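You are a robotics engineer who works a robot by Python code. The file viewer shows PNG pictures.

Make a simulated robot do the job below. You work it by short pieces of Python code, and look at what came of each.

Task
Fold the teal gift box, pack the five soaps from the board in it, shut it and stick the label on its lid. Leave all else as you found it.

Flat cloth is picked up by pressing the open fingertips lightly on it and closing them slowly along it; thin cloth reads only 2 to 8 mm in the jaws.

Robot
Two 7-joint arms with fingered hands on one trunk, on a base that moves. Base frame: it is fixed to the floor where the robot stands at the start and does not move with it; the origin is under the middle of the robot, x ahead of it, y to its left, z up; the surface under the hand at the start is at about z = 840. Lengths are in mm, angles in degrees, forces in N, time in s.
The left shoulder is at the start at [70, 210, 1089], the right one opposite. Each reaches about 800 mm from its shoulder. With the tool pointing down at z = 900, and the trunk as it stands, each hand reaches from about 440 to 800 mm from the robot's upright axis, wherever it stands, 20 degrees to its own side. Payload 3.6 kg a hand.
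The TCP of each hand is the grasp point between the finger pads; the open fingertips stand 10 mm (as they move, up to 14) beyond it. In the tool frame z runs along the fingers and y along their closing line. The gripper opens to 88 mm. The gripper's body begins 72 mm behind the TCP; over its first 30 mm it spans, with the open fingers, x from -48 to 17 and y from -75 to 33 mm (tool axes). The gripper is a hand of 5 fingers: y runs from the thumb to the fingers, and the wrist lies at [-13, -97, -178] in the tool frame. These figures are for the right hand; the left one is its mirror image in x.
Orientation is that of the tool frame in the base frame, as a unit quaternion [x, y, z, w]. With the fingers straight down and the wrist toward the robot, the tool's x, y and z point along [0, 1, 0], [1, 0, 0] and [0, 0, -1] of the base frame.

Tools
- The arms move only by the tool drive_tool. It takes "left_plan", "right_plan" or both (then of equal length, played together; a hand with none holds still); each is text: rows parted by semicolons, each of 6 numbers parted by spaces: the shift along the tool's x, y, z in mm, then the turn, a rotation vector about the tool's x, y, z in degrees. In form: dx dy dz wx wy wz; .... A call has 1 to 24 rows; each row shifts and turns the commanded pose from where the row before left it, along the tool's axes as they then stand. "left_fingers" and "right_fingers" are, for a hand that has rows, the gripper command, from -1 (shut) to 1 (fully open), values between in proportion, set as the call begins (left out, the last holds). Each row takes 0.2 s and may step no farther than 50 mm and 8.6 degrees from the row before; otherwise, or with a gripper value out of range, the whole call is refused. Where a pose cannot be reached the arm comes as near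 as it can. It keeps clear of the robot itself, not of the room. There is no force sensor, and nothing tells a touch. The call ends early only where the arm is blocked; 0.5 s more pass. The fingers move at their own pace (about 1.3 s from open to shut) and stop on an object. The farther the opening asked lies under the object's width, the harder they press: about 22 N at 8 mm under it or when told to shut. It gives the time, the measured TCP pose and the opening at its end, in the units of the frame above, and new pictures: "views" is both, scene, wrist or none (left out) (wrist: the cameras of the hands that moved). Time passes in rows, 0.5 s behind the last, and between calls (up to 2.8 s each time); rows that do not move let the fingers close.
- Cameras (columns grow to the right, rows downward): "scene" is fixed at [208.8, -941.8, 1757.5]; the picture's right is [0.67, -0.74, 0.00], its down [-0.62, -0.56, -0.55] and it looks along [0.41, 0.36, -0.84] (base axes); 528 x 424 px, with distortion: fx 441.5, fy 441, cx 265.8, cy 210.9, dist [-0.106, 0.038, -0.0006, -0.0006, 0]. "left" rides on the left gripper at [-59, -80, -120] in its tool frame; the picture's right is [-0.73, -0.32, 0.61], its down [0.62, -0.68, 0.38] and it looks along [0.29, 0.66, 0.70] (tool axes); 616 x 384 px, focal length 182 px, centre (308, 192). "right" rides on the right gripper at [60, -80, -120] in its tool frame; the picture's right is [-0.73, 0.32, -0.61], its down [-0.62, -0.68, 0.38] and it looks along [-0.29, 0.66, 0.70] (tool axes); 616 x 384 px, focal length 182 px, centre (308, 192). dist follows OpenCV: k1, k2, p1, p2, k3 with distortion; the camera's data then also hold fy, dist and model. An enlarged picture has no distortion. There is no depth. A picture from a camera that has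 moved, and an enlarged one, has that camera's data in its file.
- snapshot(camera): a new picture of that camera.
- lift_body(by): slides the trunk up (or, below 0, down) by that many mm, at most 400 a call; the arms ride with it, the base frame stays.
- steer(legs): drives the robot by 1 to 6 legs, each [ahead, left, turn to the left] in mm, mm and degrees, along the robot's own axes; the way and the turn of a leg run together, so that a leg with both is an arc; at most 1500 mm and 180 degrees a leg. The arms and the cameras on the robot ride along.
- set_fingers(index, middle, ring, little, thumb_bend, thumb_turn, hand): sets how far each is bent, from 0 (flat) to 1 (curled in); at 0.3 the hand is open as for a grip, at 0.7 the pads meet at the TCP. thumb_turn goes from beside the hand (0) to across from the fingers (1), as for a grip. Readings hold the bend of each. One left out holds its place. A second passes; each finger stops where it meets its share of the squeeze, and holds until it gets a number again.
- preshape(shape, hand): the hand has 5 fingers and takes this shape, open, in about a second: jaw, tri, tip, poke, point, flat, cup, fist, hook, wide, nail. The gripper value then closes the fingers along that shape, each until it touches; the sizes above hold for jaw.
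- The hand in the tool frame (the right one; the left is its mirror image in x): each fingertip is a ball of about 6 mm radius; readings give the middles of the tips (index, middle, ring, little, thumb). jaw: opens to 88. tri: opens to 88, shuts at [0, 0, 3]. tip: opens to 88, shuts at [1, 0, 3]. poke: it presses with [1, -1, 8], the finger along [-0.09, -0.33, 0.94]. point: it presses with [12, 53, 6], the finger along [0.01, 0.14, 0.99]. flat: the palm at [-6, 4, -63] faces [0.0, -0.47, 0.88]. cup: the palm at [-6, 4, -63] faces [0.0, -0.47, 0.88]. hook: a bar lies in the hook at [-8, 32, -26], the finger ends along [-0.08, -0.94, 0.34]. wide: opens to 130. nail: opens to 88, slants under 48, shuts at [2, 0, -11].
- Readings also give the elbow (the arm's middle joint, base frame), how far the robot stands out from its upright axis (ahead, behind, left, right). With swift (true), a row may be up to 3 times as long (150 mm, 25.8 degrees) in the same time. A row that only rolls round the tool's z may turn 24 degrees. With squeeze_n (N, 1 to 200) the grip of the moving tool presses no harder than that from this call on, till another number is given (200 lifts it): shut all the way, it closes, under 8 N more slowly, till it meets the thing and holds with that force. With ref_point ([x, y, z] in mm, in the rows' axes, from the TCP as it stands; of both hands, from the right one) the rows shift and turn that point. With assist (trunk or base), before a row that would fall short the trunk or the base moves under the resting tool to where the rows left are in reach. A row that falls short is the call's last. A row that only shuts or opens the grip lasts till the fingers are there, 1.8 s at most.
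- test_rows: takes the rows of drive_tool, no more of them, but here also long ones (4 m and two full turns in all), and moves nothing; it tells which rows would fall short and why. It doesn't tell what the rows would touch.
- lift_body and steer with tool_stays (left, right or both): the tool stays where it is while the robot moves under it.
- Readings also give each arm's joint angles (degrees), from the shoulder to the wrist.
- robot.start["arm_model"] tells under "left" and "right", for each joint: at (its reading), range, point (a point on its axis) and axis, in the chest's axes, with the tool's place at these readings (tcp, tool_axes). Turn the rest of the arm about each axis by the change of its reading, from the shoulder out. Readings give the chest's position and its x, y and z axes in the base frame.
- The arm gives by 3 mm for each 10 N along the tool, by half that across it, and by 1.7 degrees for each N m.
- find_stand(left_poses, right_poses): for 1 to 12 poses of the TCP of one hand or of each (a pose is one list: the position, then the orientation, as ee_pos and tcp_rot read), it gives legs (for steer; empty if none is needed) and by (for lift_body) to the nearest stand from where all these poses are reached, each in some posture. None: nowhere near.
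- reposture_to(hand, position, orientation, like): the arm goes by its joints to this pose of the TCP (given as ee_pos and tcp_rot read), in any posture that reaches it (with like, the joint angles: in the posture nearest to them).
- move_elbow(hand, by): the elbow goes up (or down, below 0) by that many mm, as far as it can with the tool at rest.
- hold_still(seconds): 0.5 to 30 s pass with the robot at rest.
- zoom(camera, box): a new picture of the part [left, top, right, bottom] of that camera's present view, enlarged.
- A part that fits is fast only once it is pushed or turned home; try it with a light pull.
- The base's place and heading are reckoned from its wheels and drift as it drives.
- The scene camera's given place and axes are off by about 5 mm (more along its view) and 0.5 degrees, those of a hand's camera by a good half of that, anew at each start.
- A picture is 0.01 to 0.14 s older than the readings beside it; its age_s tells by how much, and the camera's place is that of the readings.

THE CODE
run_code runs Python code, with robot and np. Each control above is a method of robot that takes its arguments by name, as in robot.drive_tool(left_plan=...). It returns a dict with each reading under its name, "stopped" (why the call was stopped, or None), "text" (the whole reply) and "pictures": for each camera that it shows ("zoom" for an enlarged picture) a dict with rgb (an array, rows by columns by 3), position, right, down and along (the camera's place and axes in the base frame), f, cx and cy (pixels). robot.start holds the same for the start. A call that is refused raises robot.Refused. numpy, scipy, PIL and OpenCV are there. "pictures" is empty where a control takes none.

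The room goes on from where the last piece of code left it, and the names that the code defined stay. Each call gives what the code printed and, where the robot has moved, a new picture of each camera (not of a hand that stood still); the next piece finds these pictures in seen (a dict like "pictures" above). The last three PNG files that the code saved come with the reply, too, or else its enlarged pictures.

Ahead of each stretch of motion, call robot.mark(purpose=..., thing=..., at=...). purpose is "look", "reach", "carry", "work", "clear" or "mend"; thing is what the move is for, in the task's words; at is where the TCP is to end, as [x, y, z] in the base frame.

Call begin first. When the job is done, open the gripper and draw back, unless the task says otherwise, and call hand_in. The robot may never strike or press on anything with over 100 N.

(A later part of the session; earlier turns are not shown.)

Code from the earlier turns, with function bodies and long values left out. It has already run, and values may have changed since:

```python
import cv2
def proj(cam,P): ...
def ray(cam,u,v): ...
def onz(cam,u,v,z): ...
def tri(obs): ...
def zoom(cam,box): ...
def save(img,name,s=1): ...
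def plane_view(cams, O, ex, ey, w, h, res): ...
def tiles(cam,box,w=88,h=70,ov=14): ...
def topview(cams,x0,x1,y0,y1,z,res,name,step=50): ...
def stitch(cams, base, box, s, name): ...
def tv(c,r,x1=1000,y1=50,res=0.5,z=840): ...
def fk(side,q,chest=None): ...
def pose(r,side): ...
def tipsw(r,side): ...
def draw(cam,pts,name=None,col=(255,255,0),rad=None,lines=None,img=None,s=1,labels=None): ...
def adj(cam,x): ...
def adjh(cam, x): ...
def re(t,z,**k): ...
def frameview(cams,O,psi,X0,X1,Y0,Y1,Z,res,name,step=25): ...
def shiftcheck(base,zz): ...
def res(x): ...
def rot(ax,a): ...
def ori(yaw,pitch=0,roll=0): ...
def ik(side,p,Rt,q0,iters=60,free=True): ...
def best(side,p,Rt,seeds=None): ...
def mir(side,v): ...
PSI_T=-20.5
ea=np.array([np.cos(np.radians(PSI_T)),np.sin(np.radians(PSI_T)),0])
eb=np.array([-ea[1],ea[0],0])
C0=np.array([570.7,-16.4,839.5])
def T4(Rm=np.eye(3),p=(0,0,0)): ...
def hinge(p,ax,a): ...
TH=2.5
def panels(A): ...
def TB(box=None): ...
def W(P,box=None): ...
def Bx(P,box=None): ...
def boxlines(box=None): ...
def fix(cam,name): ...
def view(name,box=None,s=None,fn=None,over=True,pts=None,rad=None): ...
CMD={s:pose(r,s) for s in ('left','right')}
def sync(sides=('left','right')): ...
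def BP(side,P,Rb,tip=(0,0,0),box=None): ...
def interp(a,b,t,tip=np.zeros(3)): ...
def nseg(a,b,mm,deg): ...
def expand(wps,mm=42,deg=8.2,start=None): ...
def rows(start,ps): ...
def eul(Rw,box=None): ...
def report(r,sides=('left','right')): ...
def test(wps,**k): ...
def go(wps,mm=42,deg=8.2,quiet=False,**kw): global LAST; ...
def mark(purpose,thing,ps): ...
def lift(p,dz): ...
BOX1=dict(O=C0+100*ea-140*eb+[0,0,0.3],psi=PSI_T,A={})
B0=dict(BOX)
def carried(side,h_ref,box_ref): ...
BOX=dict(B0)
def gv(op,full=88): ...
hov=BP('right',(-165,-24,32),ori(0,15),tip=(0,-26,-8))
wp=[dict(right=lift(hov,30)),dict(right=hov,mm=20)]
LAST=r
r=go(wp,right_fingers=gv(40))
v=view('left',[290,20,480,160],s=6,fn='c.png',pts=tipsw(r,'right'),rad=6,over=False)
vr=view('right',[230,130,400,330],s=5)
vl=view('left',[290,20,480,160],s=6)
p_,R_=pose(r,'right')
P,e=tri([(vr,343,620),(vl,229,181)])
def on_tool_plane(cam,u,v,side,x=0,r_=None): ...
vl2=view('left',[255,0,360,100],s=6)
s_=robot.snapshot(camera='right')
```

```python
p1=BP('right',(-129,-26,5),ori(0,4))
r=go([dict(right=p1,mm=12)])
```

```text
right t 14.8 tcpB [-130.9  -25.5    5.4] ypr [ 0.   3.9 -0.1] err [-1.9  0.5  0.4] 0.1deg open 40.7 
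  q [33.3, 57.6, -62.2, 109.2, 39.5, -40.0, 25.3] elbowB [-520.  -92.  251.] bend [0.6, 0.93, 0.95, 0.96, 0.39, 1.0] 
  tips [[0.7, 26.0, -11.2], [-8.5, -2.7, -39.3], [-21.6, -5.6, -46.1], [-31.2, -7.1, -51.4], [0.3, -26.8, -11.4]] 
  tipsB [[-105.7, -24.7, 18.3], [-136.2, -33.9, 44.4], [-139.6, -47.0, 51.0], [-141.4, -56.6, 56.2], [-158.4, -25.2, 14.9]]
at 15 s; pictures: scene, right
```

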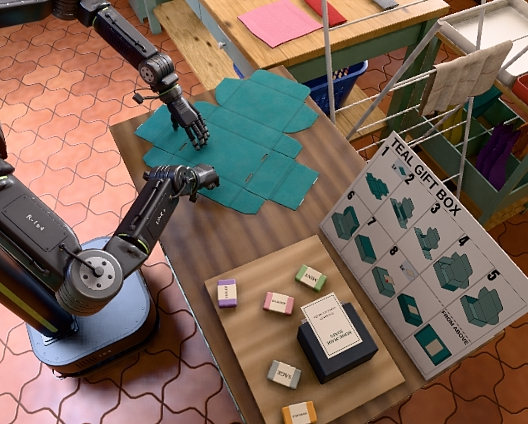

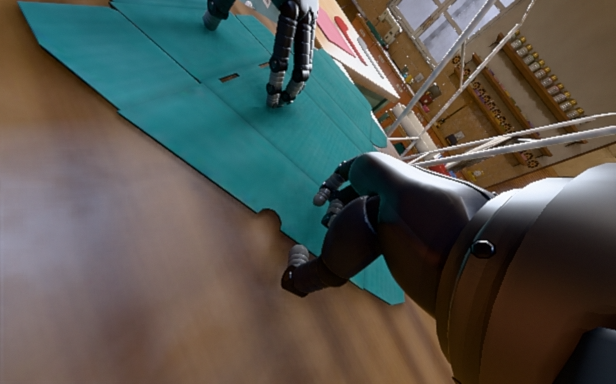

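```python
p2=BP('right',(-128,-26,-2.3),ori(0,4));p3=BP('right',(-114,-26,-2.3),ori(0,4))
mark('work','front wall of the teal gift box',p3)
r=go([dict(right=p2,mm=4),dict(right=p3,mm=4)])
v=view('left',[270,30,420,140],s=6,fn='a.png',pts=tipsw(r,'right'),rad=6)
v=view('right',[200,150,400,320],s=5,fn='b.png')
```

```text
right t 16.6 tcpB [-116.4  -25.9    0.1] ypr [ 0.   3.7 -0.2] err [-2.4  0.1  2.4] 0.3deg open 40.7 
  q [34.6, 54.6, -62.6, 105.9, 39.9, -40.3, 24.0] elbowB [-505.  -89.  244.] bend [0.6, 0.93, 0.95, 0.96, 0.38, 1.0] 
  tips [[0.7, 26.0, -11.2], [-8.5, -2.7, -39.3], [-21.6, -5.6, -46.1], [-31.2, -7.1, -51.4], [-0.9, -27.5, -10.1]] 
  tipsB [[-91.2, -25.2, 13.0], [-121.6, -34.3, 39.2], [-124.9, -47.4, 45.8], [-126.8, -56.9, 51.0], [-144.5, -26.8, 8.4]]
at 17 s; pictures: scene, right, a.png, b.png
```

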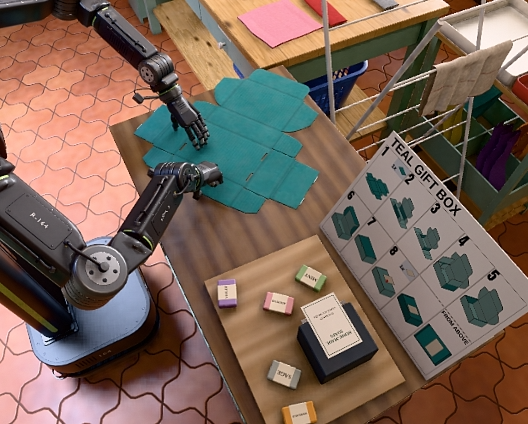

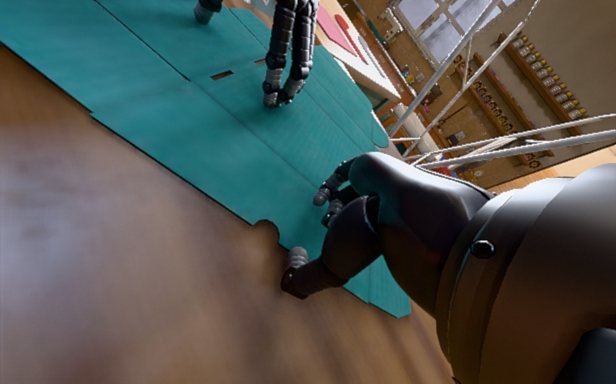

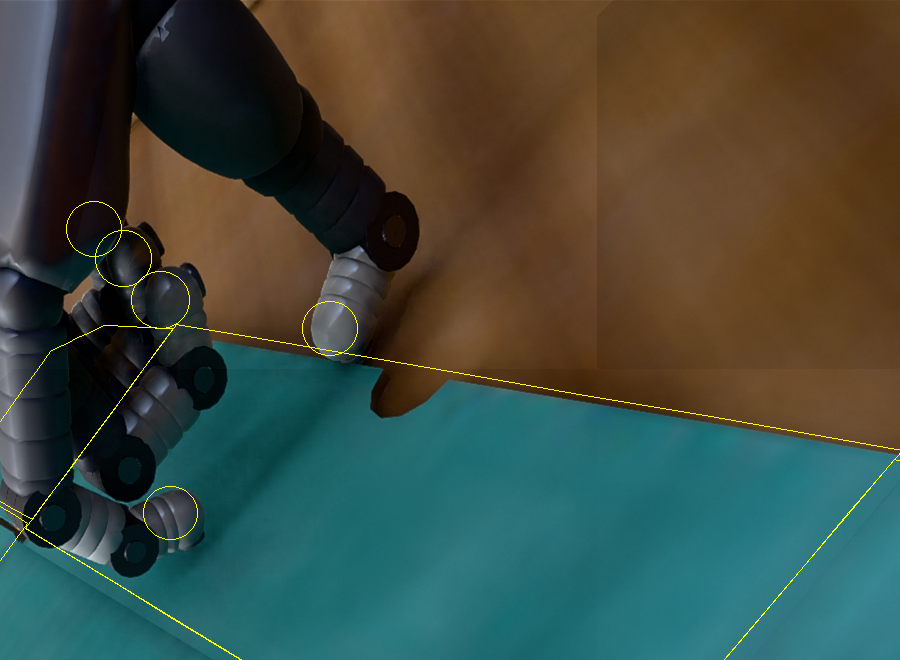

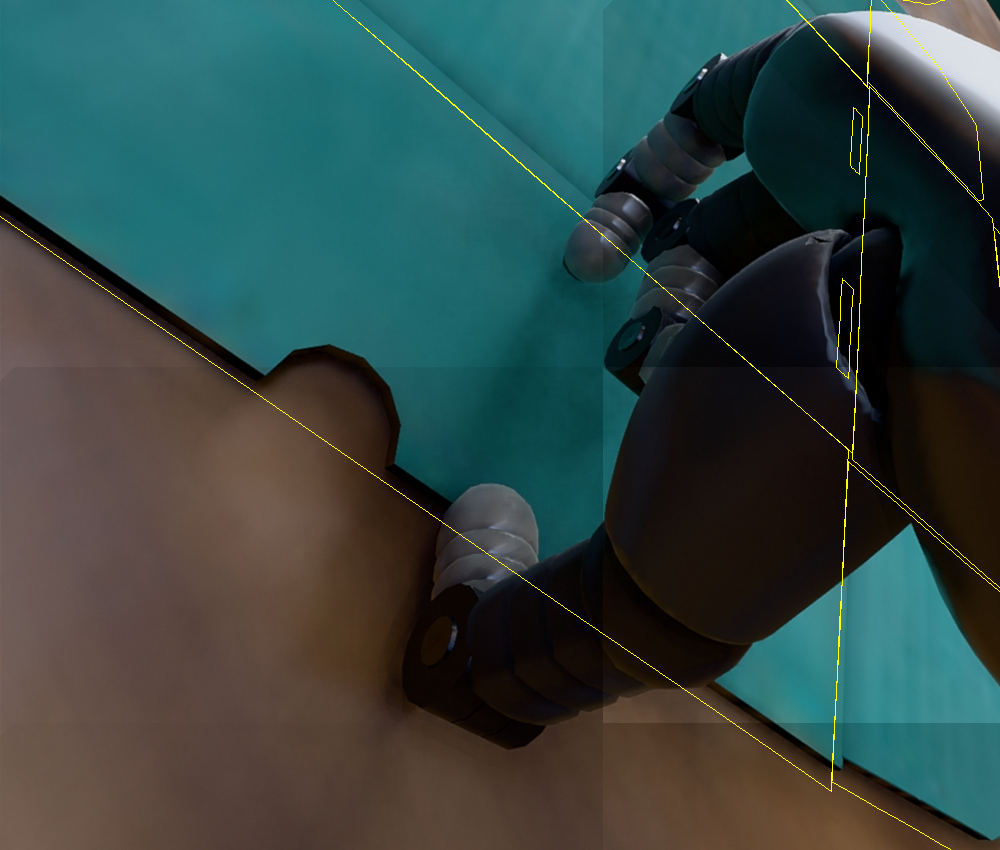

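```python
v=view('scene',[125,100,330,225],s=6,fn='a.png')
v=view('right',[0,0,320,260],s=4,fn='b.png')
v=view('left',[305,65,345,100],s=6);save(v['rgb'],'c.png',4)
```

```text
at 17 s; pictures: a.png, b.png, c.png
```

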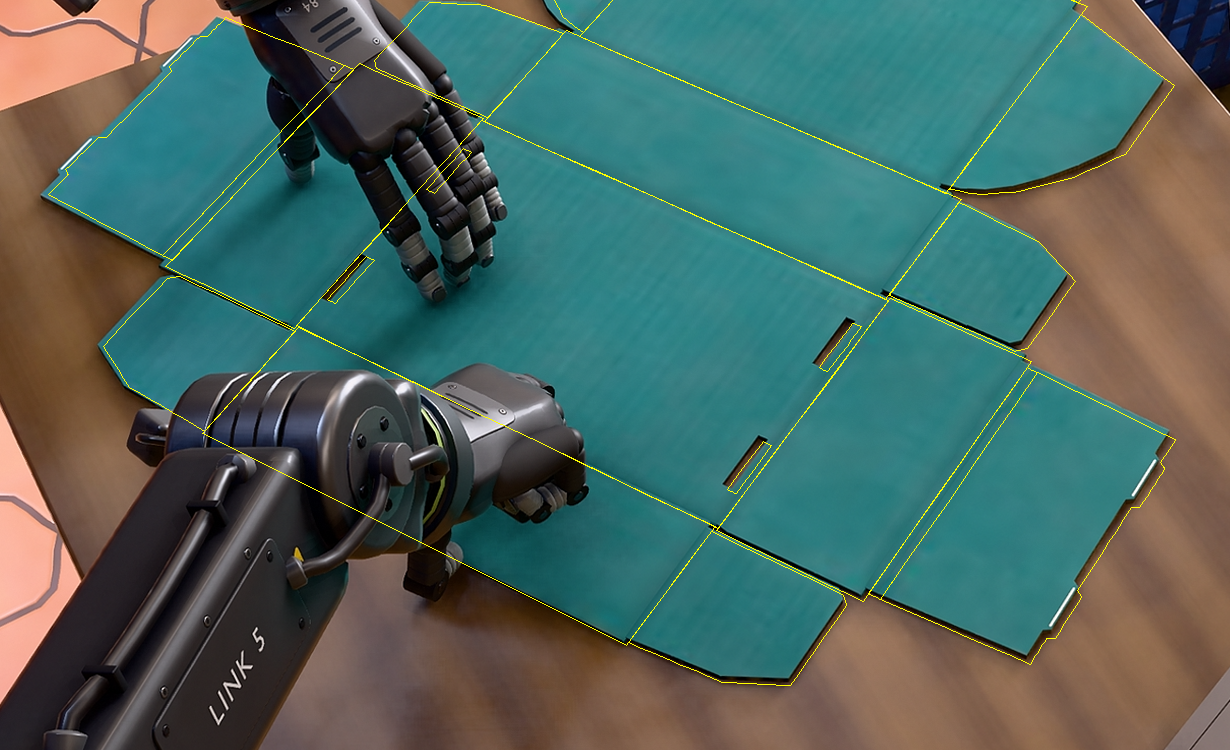

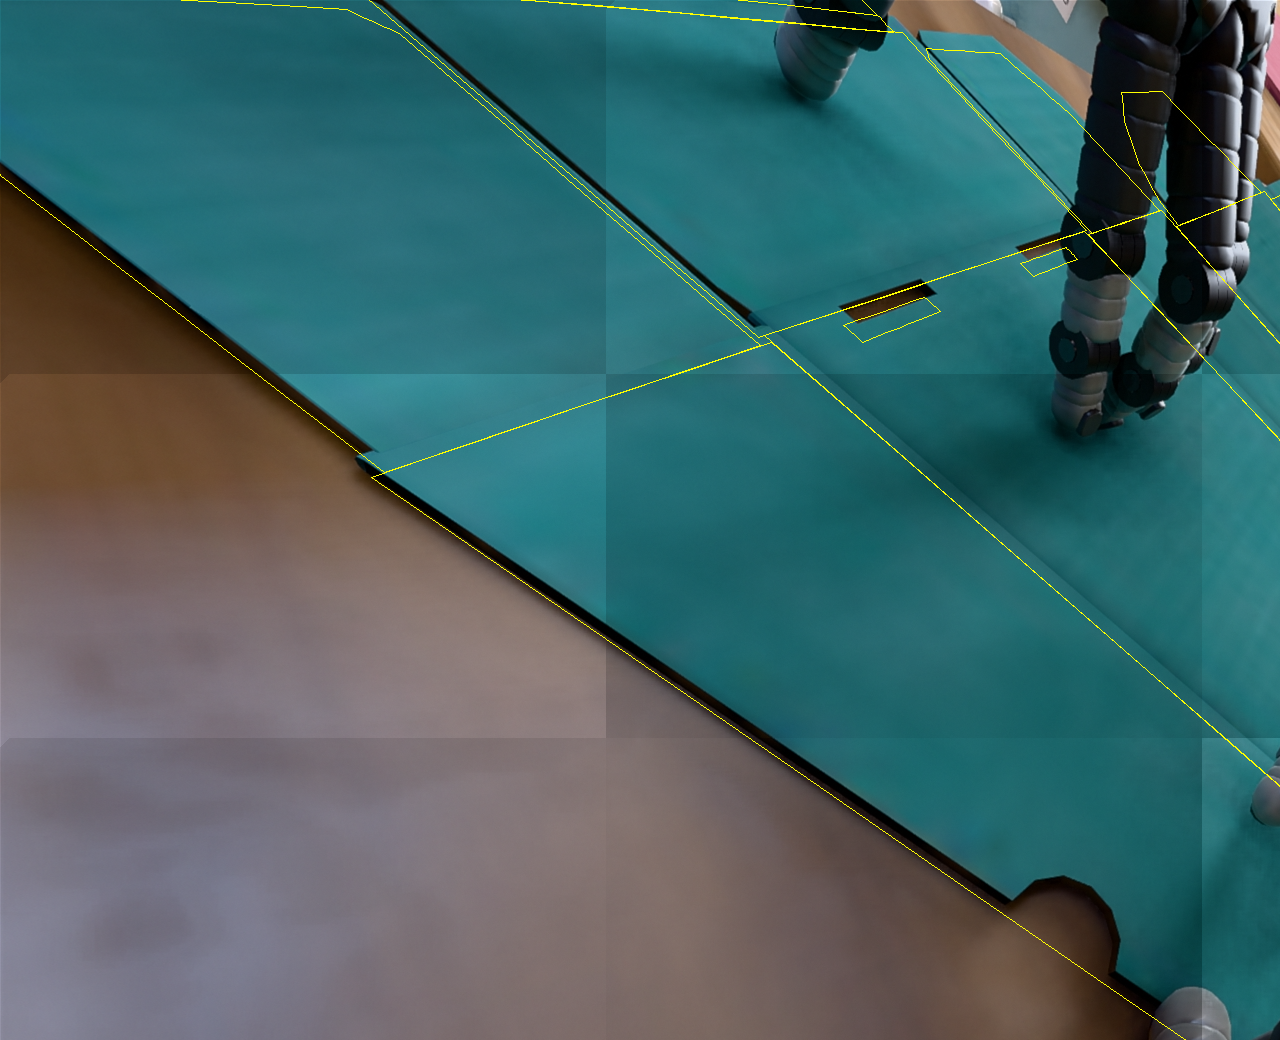

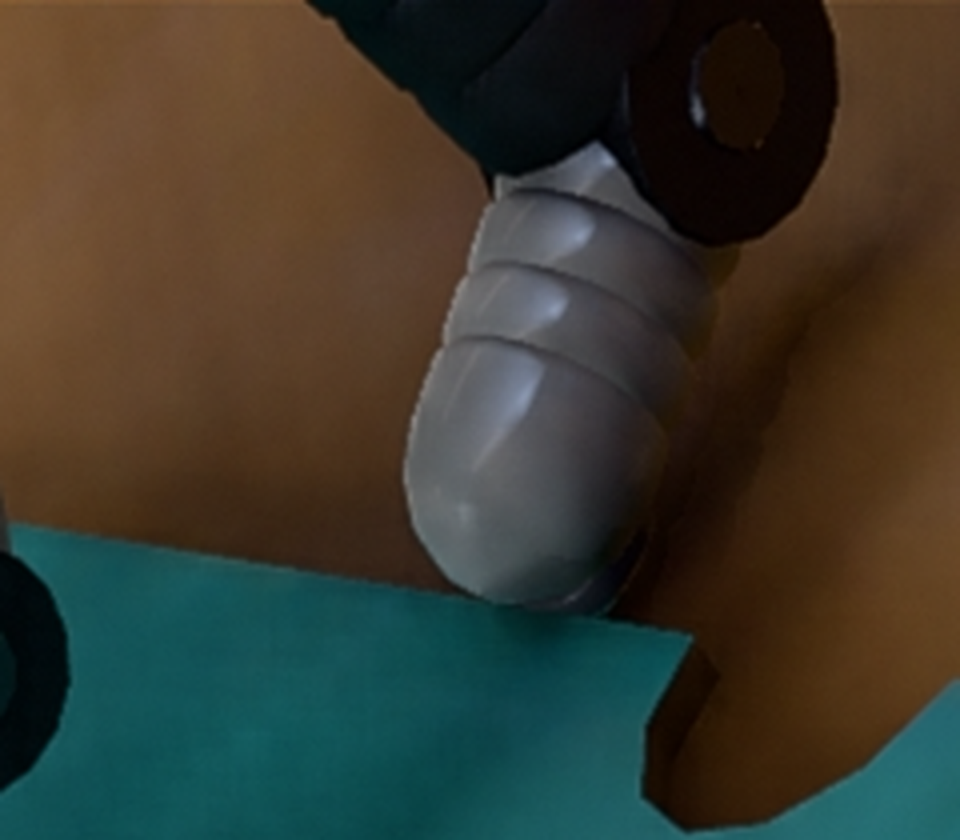

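```python
wp=[dict(right=BP('right',(-114+dx,-26,-2.3+dz),ori(0,4))) for dx,dz in ((0.5,3),(1.2,6),(2,9),(3,13),(4.5,17),(6.5,21))]
r=go(wp)
v=view('left',[270,10,440,140],s=6,fn='a.png',pts=tipsw(r,'right'),rad=6)
v=view('right',[150,120,400,320],s=4,fn='b.png')
```

```text
right t 18.3 tcpB [-109.6  -24.    20.5] ypr [ 0.   3.8 -0.1] err [-2.1  2.   1.8] 0.2deg open 41.4 
  q [36.6, 54.9, -61.8, 107.8, 41.7, -43.2, 23.9] elbowB [-500.  -90.  249.] bend [0.6, 0.93, 0.95, 0.96, 0.39, 1.0] 
  tips [[0.7, 26.0, -11.2], [-8.5, -2.7, -39.3], [-21.6, -5.6, -46.1], [-31.2, -7.1, -51.4], [0.5, -26.8, -12.6]] 
  tipsB [[-84.4, -23.3, 33.4], [-114.9, -32.4, 59.6], [-118.2, -45.5, 66.2], [-120.1, -55.1, 71.4], [-137.1, -23.5, 31.3]]
at 18 s; pictures: scene, right, a.png, b.png
```

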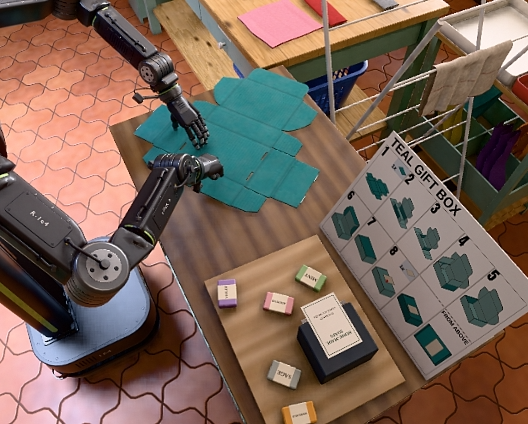

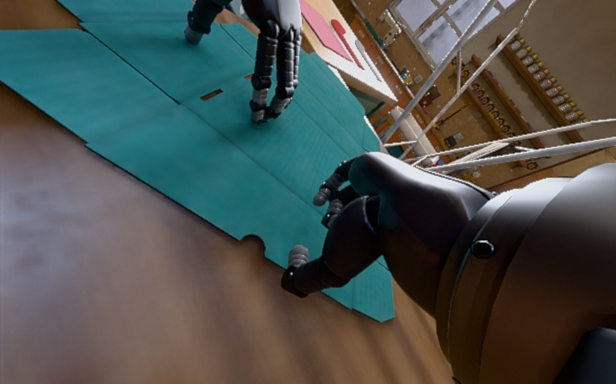

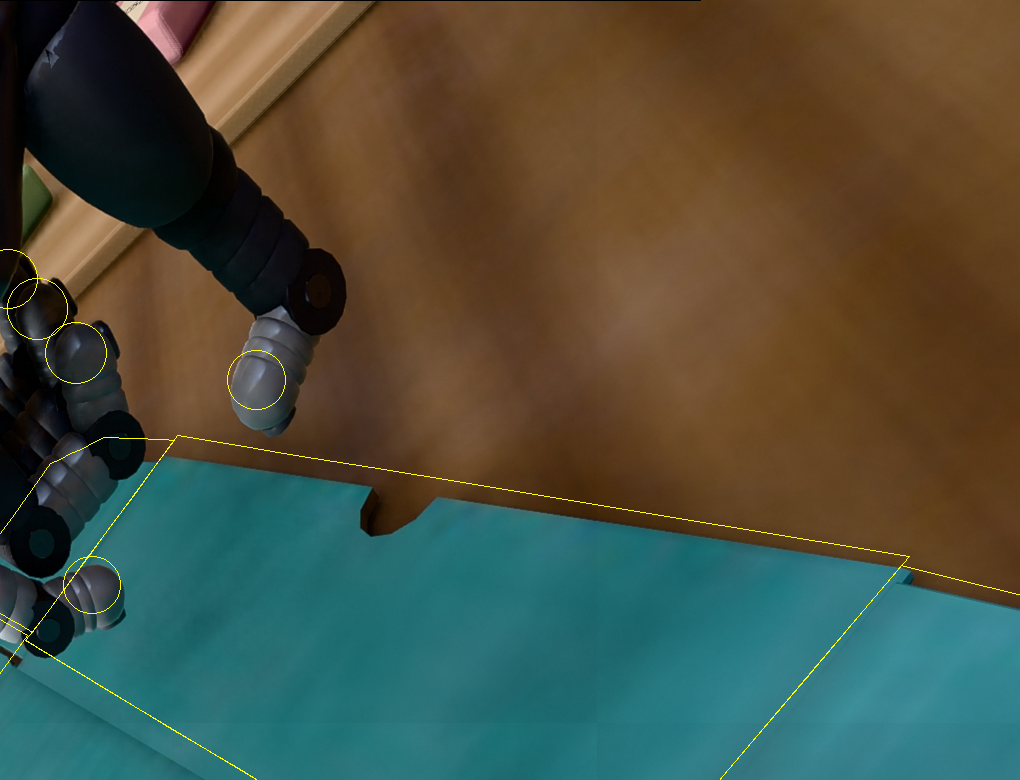

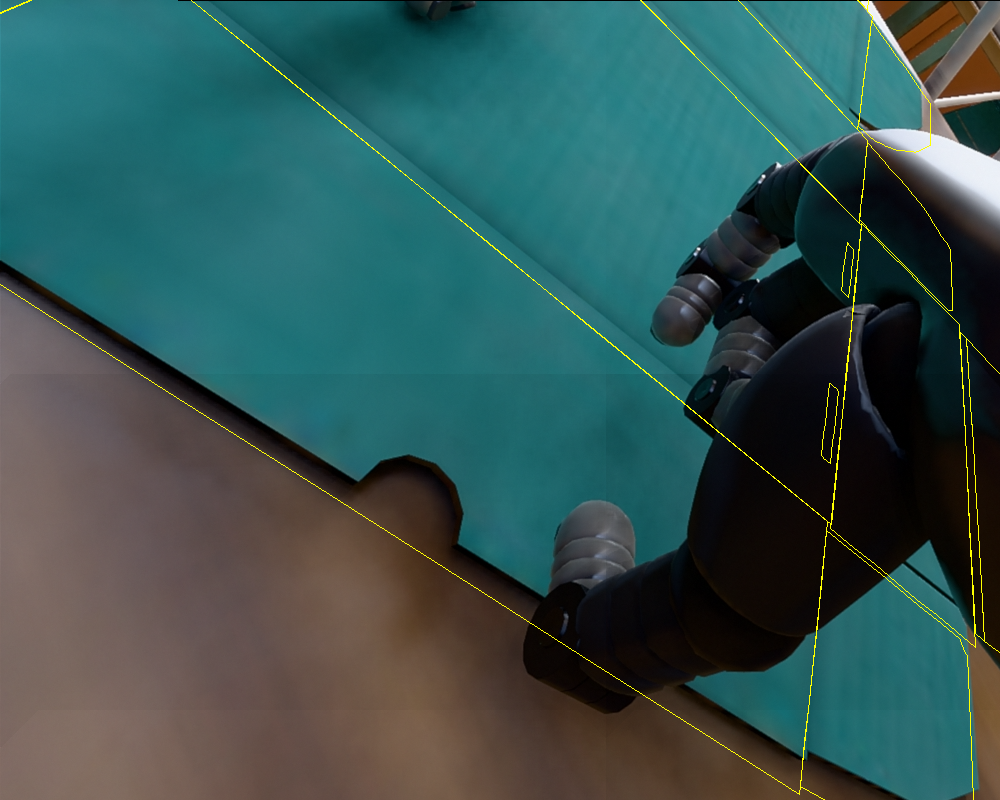

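```python
from scipy.optimize import minimize
import copy
def score_img(cam):
    im=cv2.GaussianBlur(cam['rgb'],(0,0),0.8).astype(np.float32)+1;r_,g_,b_=im[...,0],im[...,1],im[...,2]
    teal=(g_>1.45*r_+3)&(b_>1.25*r_+2)&(b_<1.35*g_)&(g_>22)
    bg=(r_>1.12*g_)&(r_>45)
    return teal.astype(np.float32)-bg.astype(np.float32)
def mask(cam,box):
    H,Wd=cam['rgb'].shape[:2];m=np.zeros((H,Wd),np.uint8)
    for n,(T,p) in panels(box['A']).items():
        if n.startswith('slot'): continue
        for dz in (0,-TH*0.5):
            q=W((p+[0,0,dz])@T[:3,:3].T+T[:3,3],box)
            z=(q-cam['position'])@cam['along']
            if z.min()<15:
                o=[]
                for i in range(len(q)):
                    j=(i+1)%len(q)
                    if z[i]>=15:o.append(q[i])
                    if (z[i]>=15)!=(z[j]>=15):o.append(q[i]+(q[j]-q[i])*(15-z[i])/(z[j]-z[i]))
                if len(o)<3: continue
                q=np.array(o)
            cv2.fillPoly(m,[np.round(proj(cam,q)*8).astype(np.int32)],1,cv2.LINE_8,3)
    return m
def fit(cams,keys,box=None,steps=(6,3,1.5,0.7,0.3),sc=None):
    box=copy.deepcopy(box or BOX);ss=[score_img(c) for c in cams]
    wts=[(np.linalg.norm(c['position']-box['O'])/c['f'])**2 for c in cams]
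    def f(b): return sum(w*cv2.mean(s,mask=m)[0]*cv2.countNonZero(m) for w,s,m in zip(wts,ss,[mask(c,b) for c in cams]))
    def mod(b,k,d):
        b=copy.deepcopy(b)
        if k=='x': b['O']=b['O']+d*TB(b)[:3,0]
        elif k=='y': b['O']=b['O']+d*TB(b)[:3,1]
        elif k=='psi': b['psi']+=d*0.4
        else: b['A'][k]=b['A'].get(k,0)+d*1.5
        return b
    cur=f(box)
    for st in steps:
        for it in range(25):
            imp=False
            for k in keys:
                for d in (st,-st):
                    b=mod(box,k,d);v=f(b)
                    if v>cur+1e-6: box,cur,imp=b,v,True;break
            if not imp:break
    return box
def show(box=None):
    b=box or BOX;d=b['O']-C0;print('a %.1f b %.1f rel.psi %.1f'%(d@ea,d@eb,b['psi']-PSI_T),{k:round(v,1) for k,v in b['A'].items()})
vs=view('scene',[90,50,340,260],s=4)
show();BOX=fit([vs],['x','y','psi']);show();draw(vs,None,'a.png',lines=boxlines());
```

```text
a 252.7 b -249.6 rel.psi 31.8 {}
a 252.1 b -243.4 rel.psi 33.0 {}
at 18 s; pictures: a.png
```

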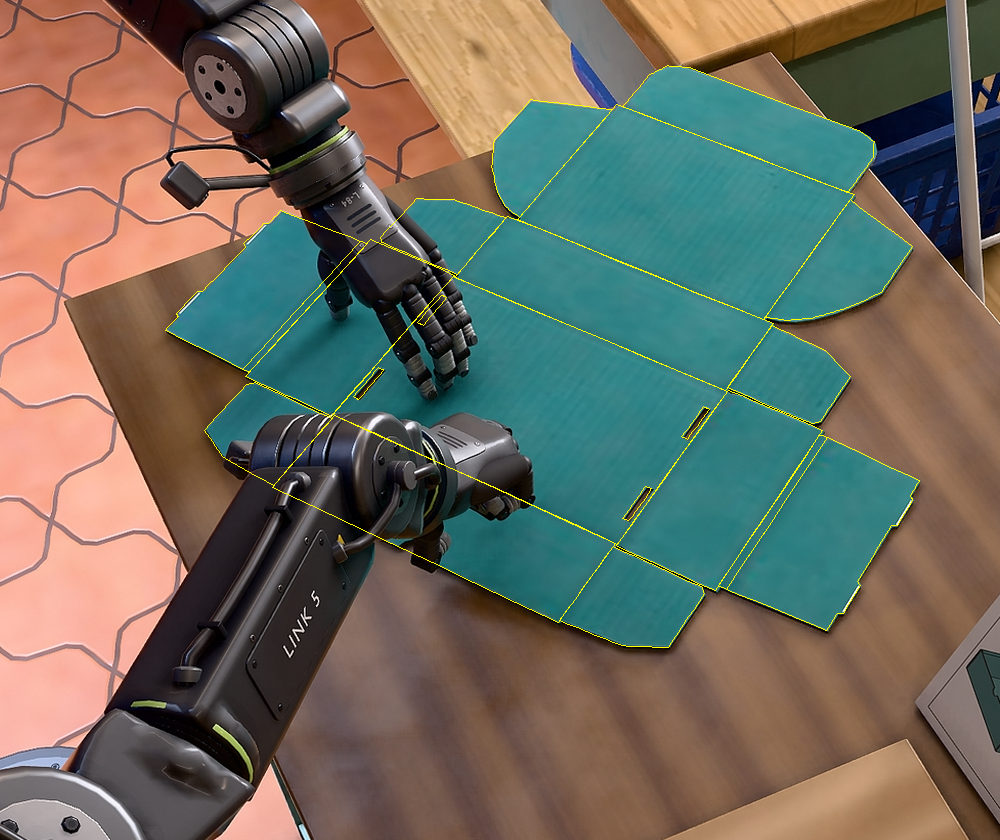

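```python
FLT=np.array([-8,89,-16.])
pl=BP('left',(15,45,32),ori(-65,-10),tip=mir('left',FLT));pr=BP('right',(0,-85,32),ori(30,-10),tip=FLT)
wp=[dict(left=lift(CMD['left'],16),right=lift(CMD['right'],14)),dict(left=pl,right=pr)]
print(Bx(pl[0]),Bx(pr[0]))
# TCP heights must leave room for the fingers while they open
pl=lift(pl,18);pr=lift(pr,18)
wp[1]=dict(left=pl,right=pr)
test(wp)
robot.mark(purpose='mend',thing='teal gift box',at=[float(v) for v in pr[0]])
r=go(wp,quiet=True)
robot.preshape(shape='flat',hand='left');r=robot.preshape(shape='flat',hand='right');LAST=r;report(r)
v=view('scene',[100,50,290,220],s=6,fn='a.png',pts=np.vstack([tipsw(r,'left'),tipsw(r,'right')]),rad=6,over=False)
```

```text
[-30.47 123.57  31.7 ] [ -82.31 -123.28   31.7 ]
left 7 rows: every row is in reach
left fingertips at the last pose, as now bent (base frame): [[690.0, -259.0, 880.0], [700.0, -250.0, 880.0], [712.0, -242.0, 882.0], [723.0, -235.0, 898.0], [633.0, -177.0, 899.0]]
right 7 rows: every row is in reach
right fingertips at the last pose, as now bent (base frame): [[686.0, -451.0, 898.0], [675.0, -473.0, 931.0], [682.0, -484.0, 938.0], [689.0, -491.0, 944.0], [648.0, -487.0, 908.0]]
left t 22.8 tcpB [-30.9 125.4  50.1] ypr [-65.1 -10.    0.1] err [-0.4  1.8  0.4] 0.1deg open 0.3 
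  q [81.6, 21.8, -108.0, 99.5, 53.3, -54.8, 60.3] elbowB [ 36. 452. 346.] bend [0.03, 0.0, 0.01, 0.0, 0.7, 0.0] 
  tips [[-9.7, 76.9, -15.7], [9.3, 88.5, -16.3], [27.3, 81.1, -19.5], [46.0, 63.7, -30.9], [-33.0, 46.7, -40.5]] 
  tipsB [[-6.6, 50.1, 52.2], [15.5, 47.7, 50.8], [29.0, 61.4, 55.3], [39.5, 83.0, 69.5], [-38.5, 63.3, 81.8]]
right t 22.8 tcpB [ -81.2 -122.    51.5] ypr [ 30.1 -10.1   0.1] err [1.1 1.3 1.8] 0.1deg open 80.6 
  q [58.5, 44.1, -65.6, 72.4, 86.6, -64.0, -43.4] elbowB [-415.  -97.  283.] bend [0.05, 0.02, 0.06, 0.13, 0.33, 0.1] 
  tips [[9.4, 76.5, -16.8], [-8.6, 87.4, -13.7], [-26.5, 77.6, -15.2], [-47.4, 56.4, -24.8], [40.9, 45.1, -40.2]] 
  tipsB [[-18.2, -74.6, 54.7], [-0.3, -85.1, 49.7], [0.5, -105.3, 52.9], [-5.6, -133.0, 66.0], [-57.2, -60.9, 83.3]]
at 23 s; pictures: scene, right, left, a.png
```

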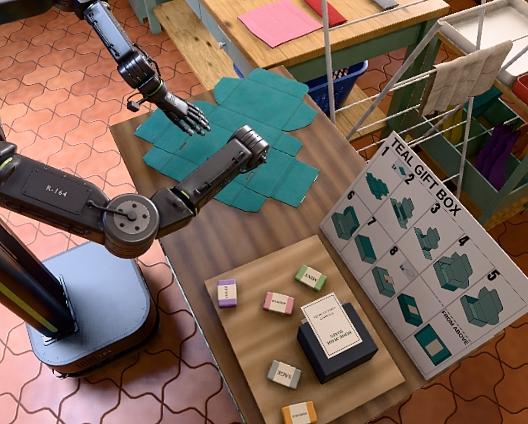

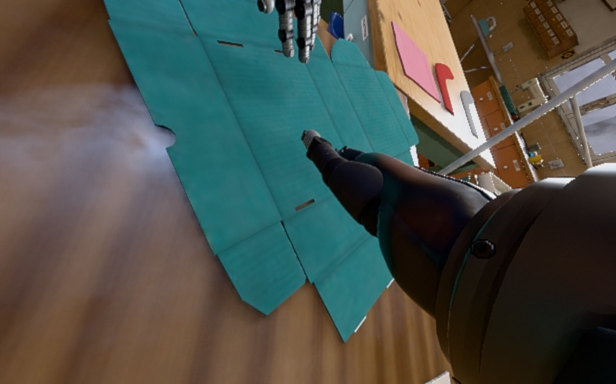

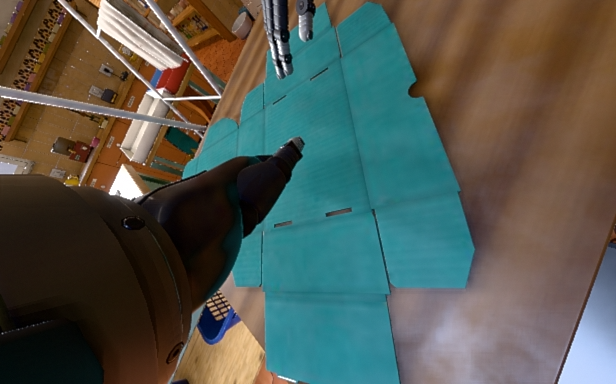

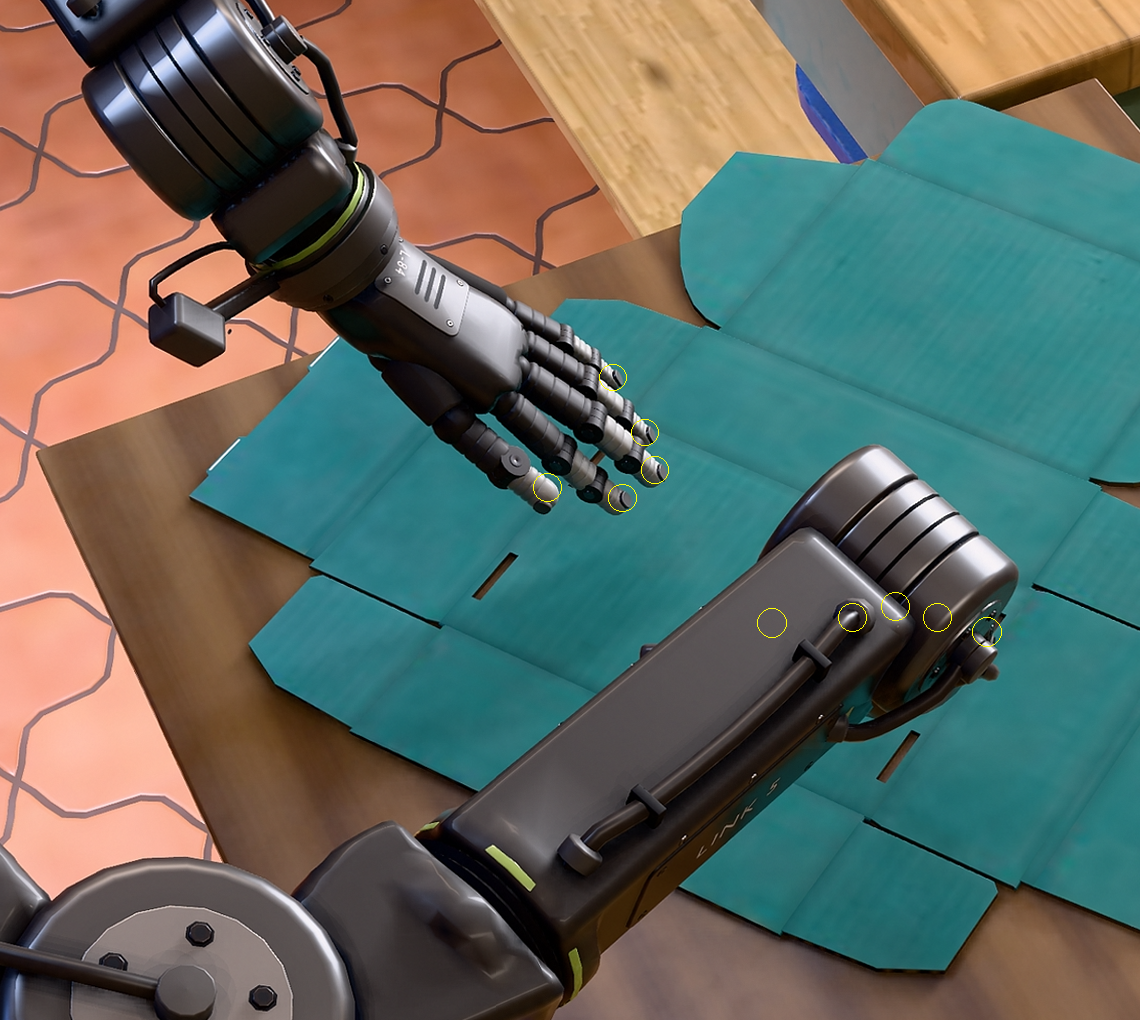

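```python
def drag_pose(t,b0,b1): return dict(O=b0['O']*(1-t)+b1['O']*t,psi=b0['psi']*(1-t)+b1['psi']*t,A=b0['A'])
B0=copy.deepcopy(BOX)
def flatpair(z,box): return dict(left=BP('left',(15,45,z),ori(-65,-10),tip=mir('left',FLT),box=box),right=BP('right',(0,-85,z-0.5),ori(30,-10),tip=FLT,box=box))
wp=[dict(flatpair(16,B0),mm=20),dict(flatpair(4,B0),mm=5)]
test(wp+[flatpair(4,BOX1)])
mark('reach','teal gift box',wp[1]['right'])
r=go(wp)
mark('carry','teal gift box',flatpair(4,BOX1)['right'])
r=go([dict(flatpair(4,drag_pose(t,B0,BOX1)),mm=12) for t in (0.1,0.2,0.3)])
vs=view('scene',[90,50,340,260],s=4)
BOX=fit([vs],['x','y','psi'],box=drag_pose(0.2,B0,BOX1));show(drag_pose(0.3,B0,BOX1));show();draw(vs,None,'a.png',lines=boxlines());
```

```text
left 12 rows: every row is in reach
left fingertips at the last pose, as now bent (base frame): [[625.0, -134.0, 847.0], [645.0, -144.0, 845.0], [663.0, -136.0, 851.0], [680.0, -120.0, 865.0], [599.0, -111.0, 876.0]]
right 12 rows: every row is in reach
right fingertips at the last pose, as now bent (base frame): [[570.0, -247.0, 848.0], [582.0, -263.0, 844.0], [575.0, -282.0, 846.0], [561.0, -305.0, 860.0], [537.0, -221.0, 876.0]]
left t 24.5 tcpB [-30.4 124.9   5.6] ypr [-64.8  -9.8   0.2] err [0.1 1.3 1.9] 0.3deg open 0.3 
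  q [76.8, 20.0, -110.3, 94.1, 48.5, -50.5, 61.0] elbowB [ 26. 447. 320.] bend [0.03, 0.0, 0.01, 0.0, 0.7, 0.0] 
  tips [[-9.1, 77.4, -15.9], [9.3, 90.7, -18.4], [27.3, 81.1, -19.5], [46.3, 65.2, -31.4], [-33.0, 46.7, -40.5]] 
  tipsB [[-5.1, 49.5, 8.1], [17.4, 45.1, 8.4], [29.7, 61.1, 11.2], [41.1, 81.5, 25.6], [-37.9, 62.9, 37.5]]
right t 24.5 tcpB [ -83.3 -123.2    7.4] ypr [30.1 -9.9  0. ] err [-1.   0.1  4.2] 0.2deg open 80.6 
  q [55.7, 41.5, -67.4, 66.5, 87.5, -59.2, -48.0] elbowB [-407.  -86.  272.] bend [0.0, 0.0, 0.0, 0.0, 0.7, 0.0] 
  tips [[9.0, 81.3, -21.1], [-9.5, 89.1, -16.7], [-26.9, 82.1, -20.6], [-46.5, 65.7, -30.7], [33.1, 47.3, -39.6]] 
  tipsB [[-15.4, -73.4, 14.2], [-0.1, -85.9, 8.5], [3.2, -104.1, 13.5], [0.6, -128.3, 26.3], [-53.7, -67.7, 38.3]]
left t 27.0 tcpB [-31.  178.9   5.7] ypr [-74.8  -9.4   0.1] err [-0.9  1.   2. ] 0.6deg open 0.3 
  q [79.2, 29.6, -114.5, 104.0, 47.5, -44.6, 53.2] elbowB [ 40. 496. 331.] bend [0.01, 0.0, 0.01, 0.0, 0.7, 0.0] 
  tips [[-9.3, 78.2, -17.2], [8.9, 88.7, -16.9], [27.3, 81.1, -19.5], [46.3, 65.2, -31.4], [-33.0, 46.7, -40.5]] 
  tipsB [[-18.9, 99.3, 9.8], [1.3, 94.1, 7.8], [17.2, 105.8, 11.7], [31.9, 124.0, 26.1], [-49.0, 119.3, 37.9]]
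right t 27.0 tcpB [-122.6  -54.2    5.4] ypr [20.2 -9.3 -0.1] err [1.  2.2 2.2] 0.7deg open 80.6 
  q [48.9, 51.7, -69.4, 93.7, 71.8, -52.0, -16.0] elbowB [-466.  -96.  264.] bend [0.0, 0.0, 0.0, 0.0, 0.7, 0.0] 
  tips [[9.0, 81.3, -21.1], [-9.0, 89.1, -16.2], [-26.9, 82.1, -20.6], [-46.5, 65.7, -30.7], [33.1, 47.3, -39.6]] 
  tipsB [[-47.2, -16.9, 13.0], [-34.6, -31.4, 7.0], [-34.2, -50.3, 12.5], [-41.1, -73.7, 25.1], [-84.2, -4.7, 36.7]]
a 206.4 b -212.4 rel.psi 23.1 {}
a 233.5 b -231.4 rel.psi 30.8 {}
at 27 s; pictures: scene, right, left, a.png
```

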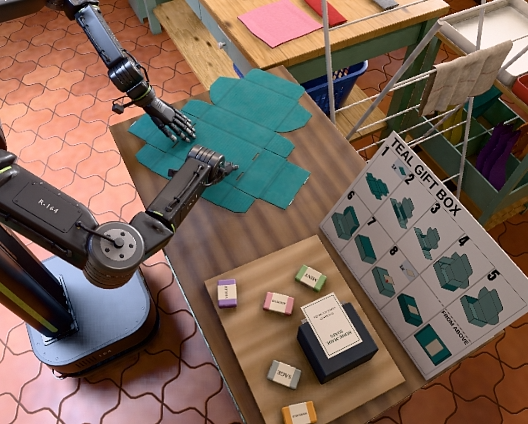

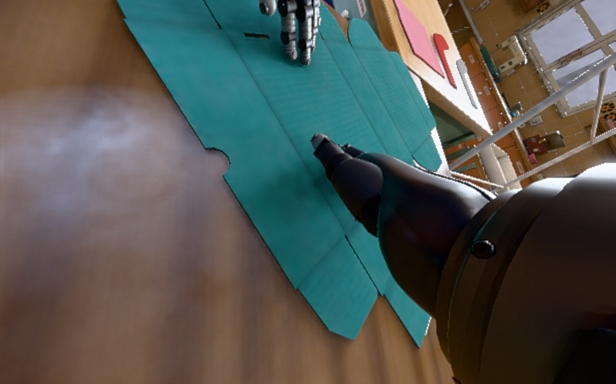

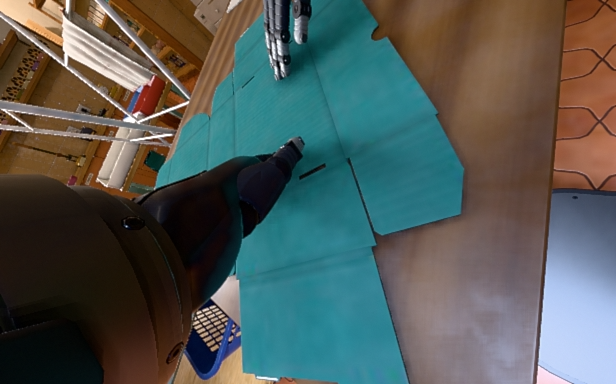

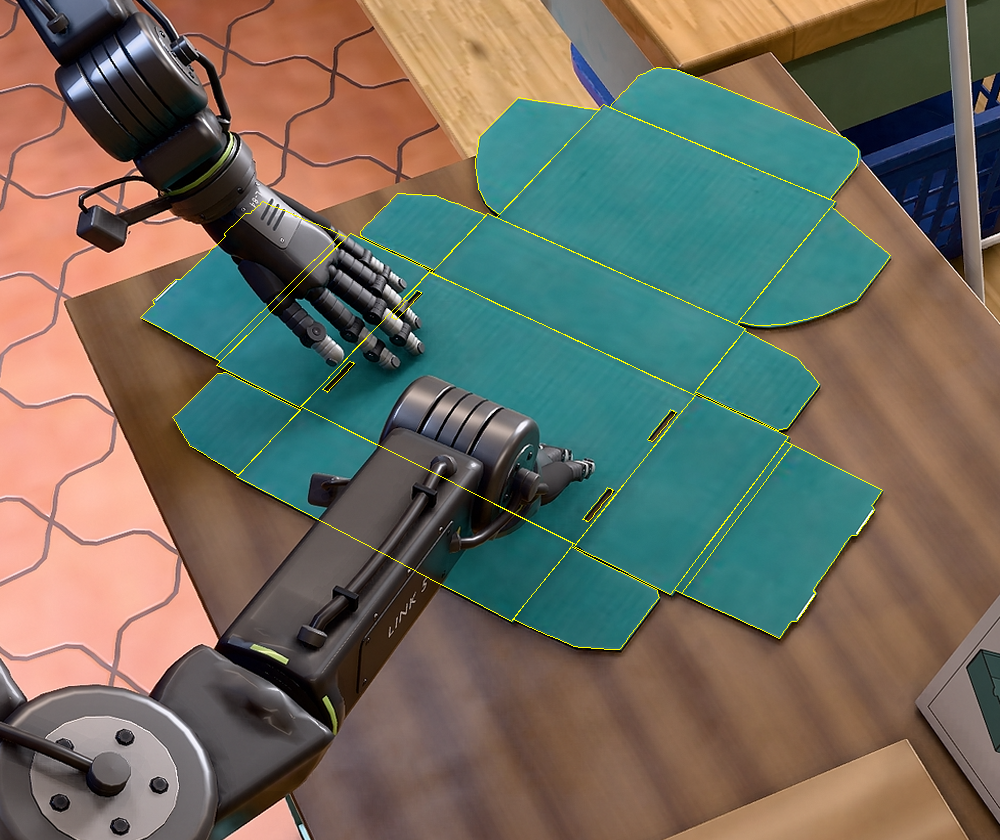

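```python
def rel(ps,b0,b1):
    T=TB(b1)@np.linalg.inv(TB(b0));return (T[:3,:3]@ps[0]+T[:3,3],T[:3,:3]@ps[1])
B0=copy.deepcopy(BOX);H0={s:lift(CMD[s],-4.5) for s in CMD}
def pair(t): return {s:rel(H0[s],B0,drag_pose(t,B0,BOX1)) for s in H0}
test([pair(0),pair(0.5),pair(1)])
mark('carry','teal gift box',pair(1)['right'])
r=go([dict(pair(0),n=2)]+[dict(pair(t),mm=12) for t in (0.1,0.2,0.3)])
vs=view('scene',[90,50,340,260],s=4)
BOX=fit([vs],['x','y','psi'],box=drag_pose(0.2,B0,BOX1));show(B0);show(drag_pose(0.3,B0,BOX1));show();draw(vs,None,'a.png',lines=boxlines());
```

```text
left 7 rows: every row is in reach
left fingertips at the last pose, as now bent (base frame): [[629.0, -104.0, 844.0], [648.0, -116.0, 841.0], [666.0, -110.0, 846.0], [686.0, -97.0, 860.0], [607.0, -76.0, 872.0]]
right 7 rows: every row is in reach
right fingertips at the last pose, as now bent (base frame): [[564.0, -207.0, 847.0], [571.0, -225.0, 841.0], [566.0, -243.0, 846.0], [551.0, -262.0, 860.0], [533.0, -183.0, 871.0]]
left t 29.3 tcpB [-23.8 201.8   2.8] ypr [-81.7  -8.9   0.3] err [-1.6 -1.3  3.6] 1.1deg open 0.3 
  q [81.0, 37.0, -118.6, 108.5, 49.1, -37.4, 41.3] elbowB [ 34. 517. 347.] bend [0.0, 0.0, 0.01, 0.0, 0.7, 0.0] 
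  tips [[-10.0, 79.2, -18.9], [10.0, 91.3, -18.6], [27.3, 81.1, -19.5], [46.3, 65.2, -31.4], [-33.0, 46.7, -40.5]] 
  tipsB [[-22.0, 120.0, 9.2], [-0.5, 111.2, 7.1], [15.2, 123.5, 9.7], [31.9, 139.9, 24.0], [-49.1, 145.2, 35.4]]
right t 29.3 tcpB [-143.5  -17.5    4.9] ypr [13.1 -9.1  0.1] err [-0.1  0.6  6.2] 0.9deg open 80.6 
  q [43.5, 54.9, -71.0, 110.2, 52.9, -52.7, 12.5] elbowB [-482. -134.  257.] bend [0.0, 0.0, 0.0, 0.0, 0.7, 0.0] 
  tips [[9.0, 81.3, -21.1], [-8.8, 89.9, -16.3], [-26.9, 82.1, -20.6], [-46.5, 65.7, -30.7], [33.1, 47.3, -39.6]] 
  tipsB [[-64.1, 10.2, 12.9], [-52.5, -5.4, 6.8], [-55.3, -24.6, 12.2], [-65.0, -47.0, 24.8], [-99.4, 26.7, 36.6]]
a 233.5 b -231.4 rel.psi 30.8 {}
a 193.5 b -204.0 rel.psi 21.5 {}
a 210.9 b -217.3 rel.psi 26.7 {}
at 29 s; pictures: scene, right, left, a.png
```

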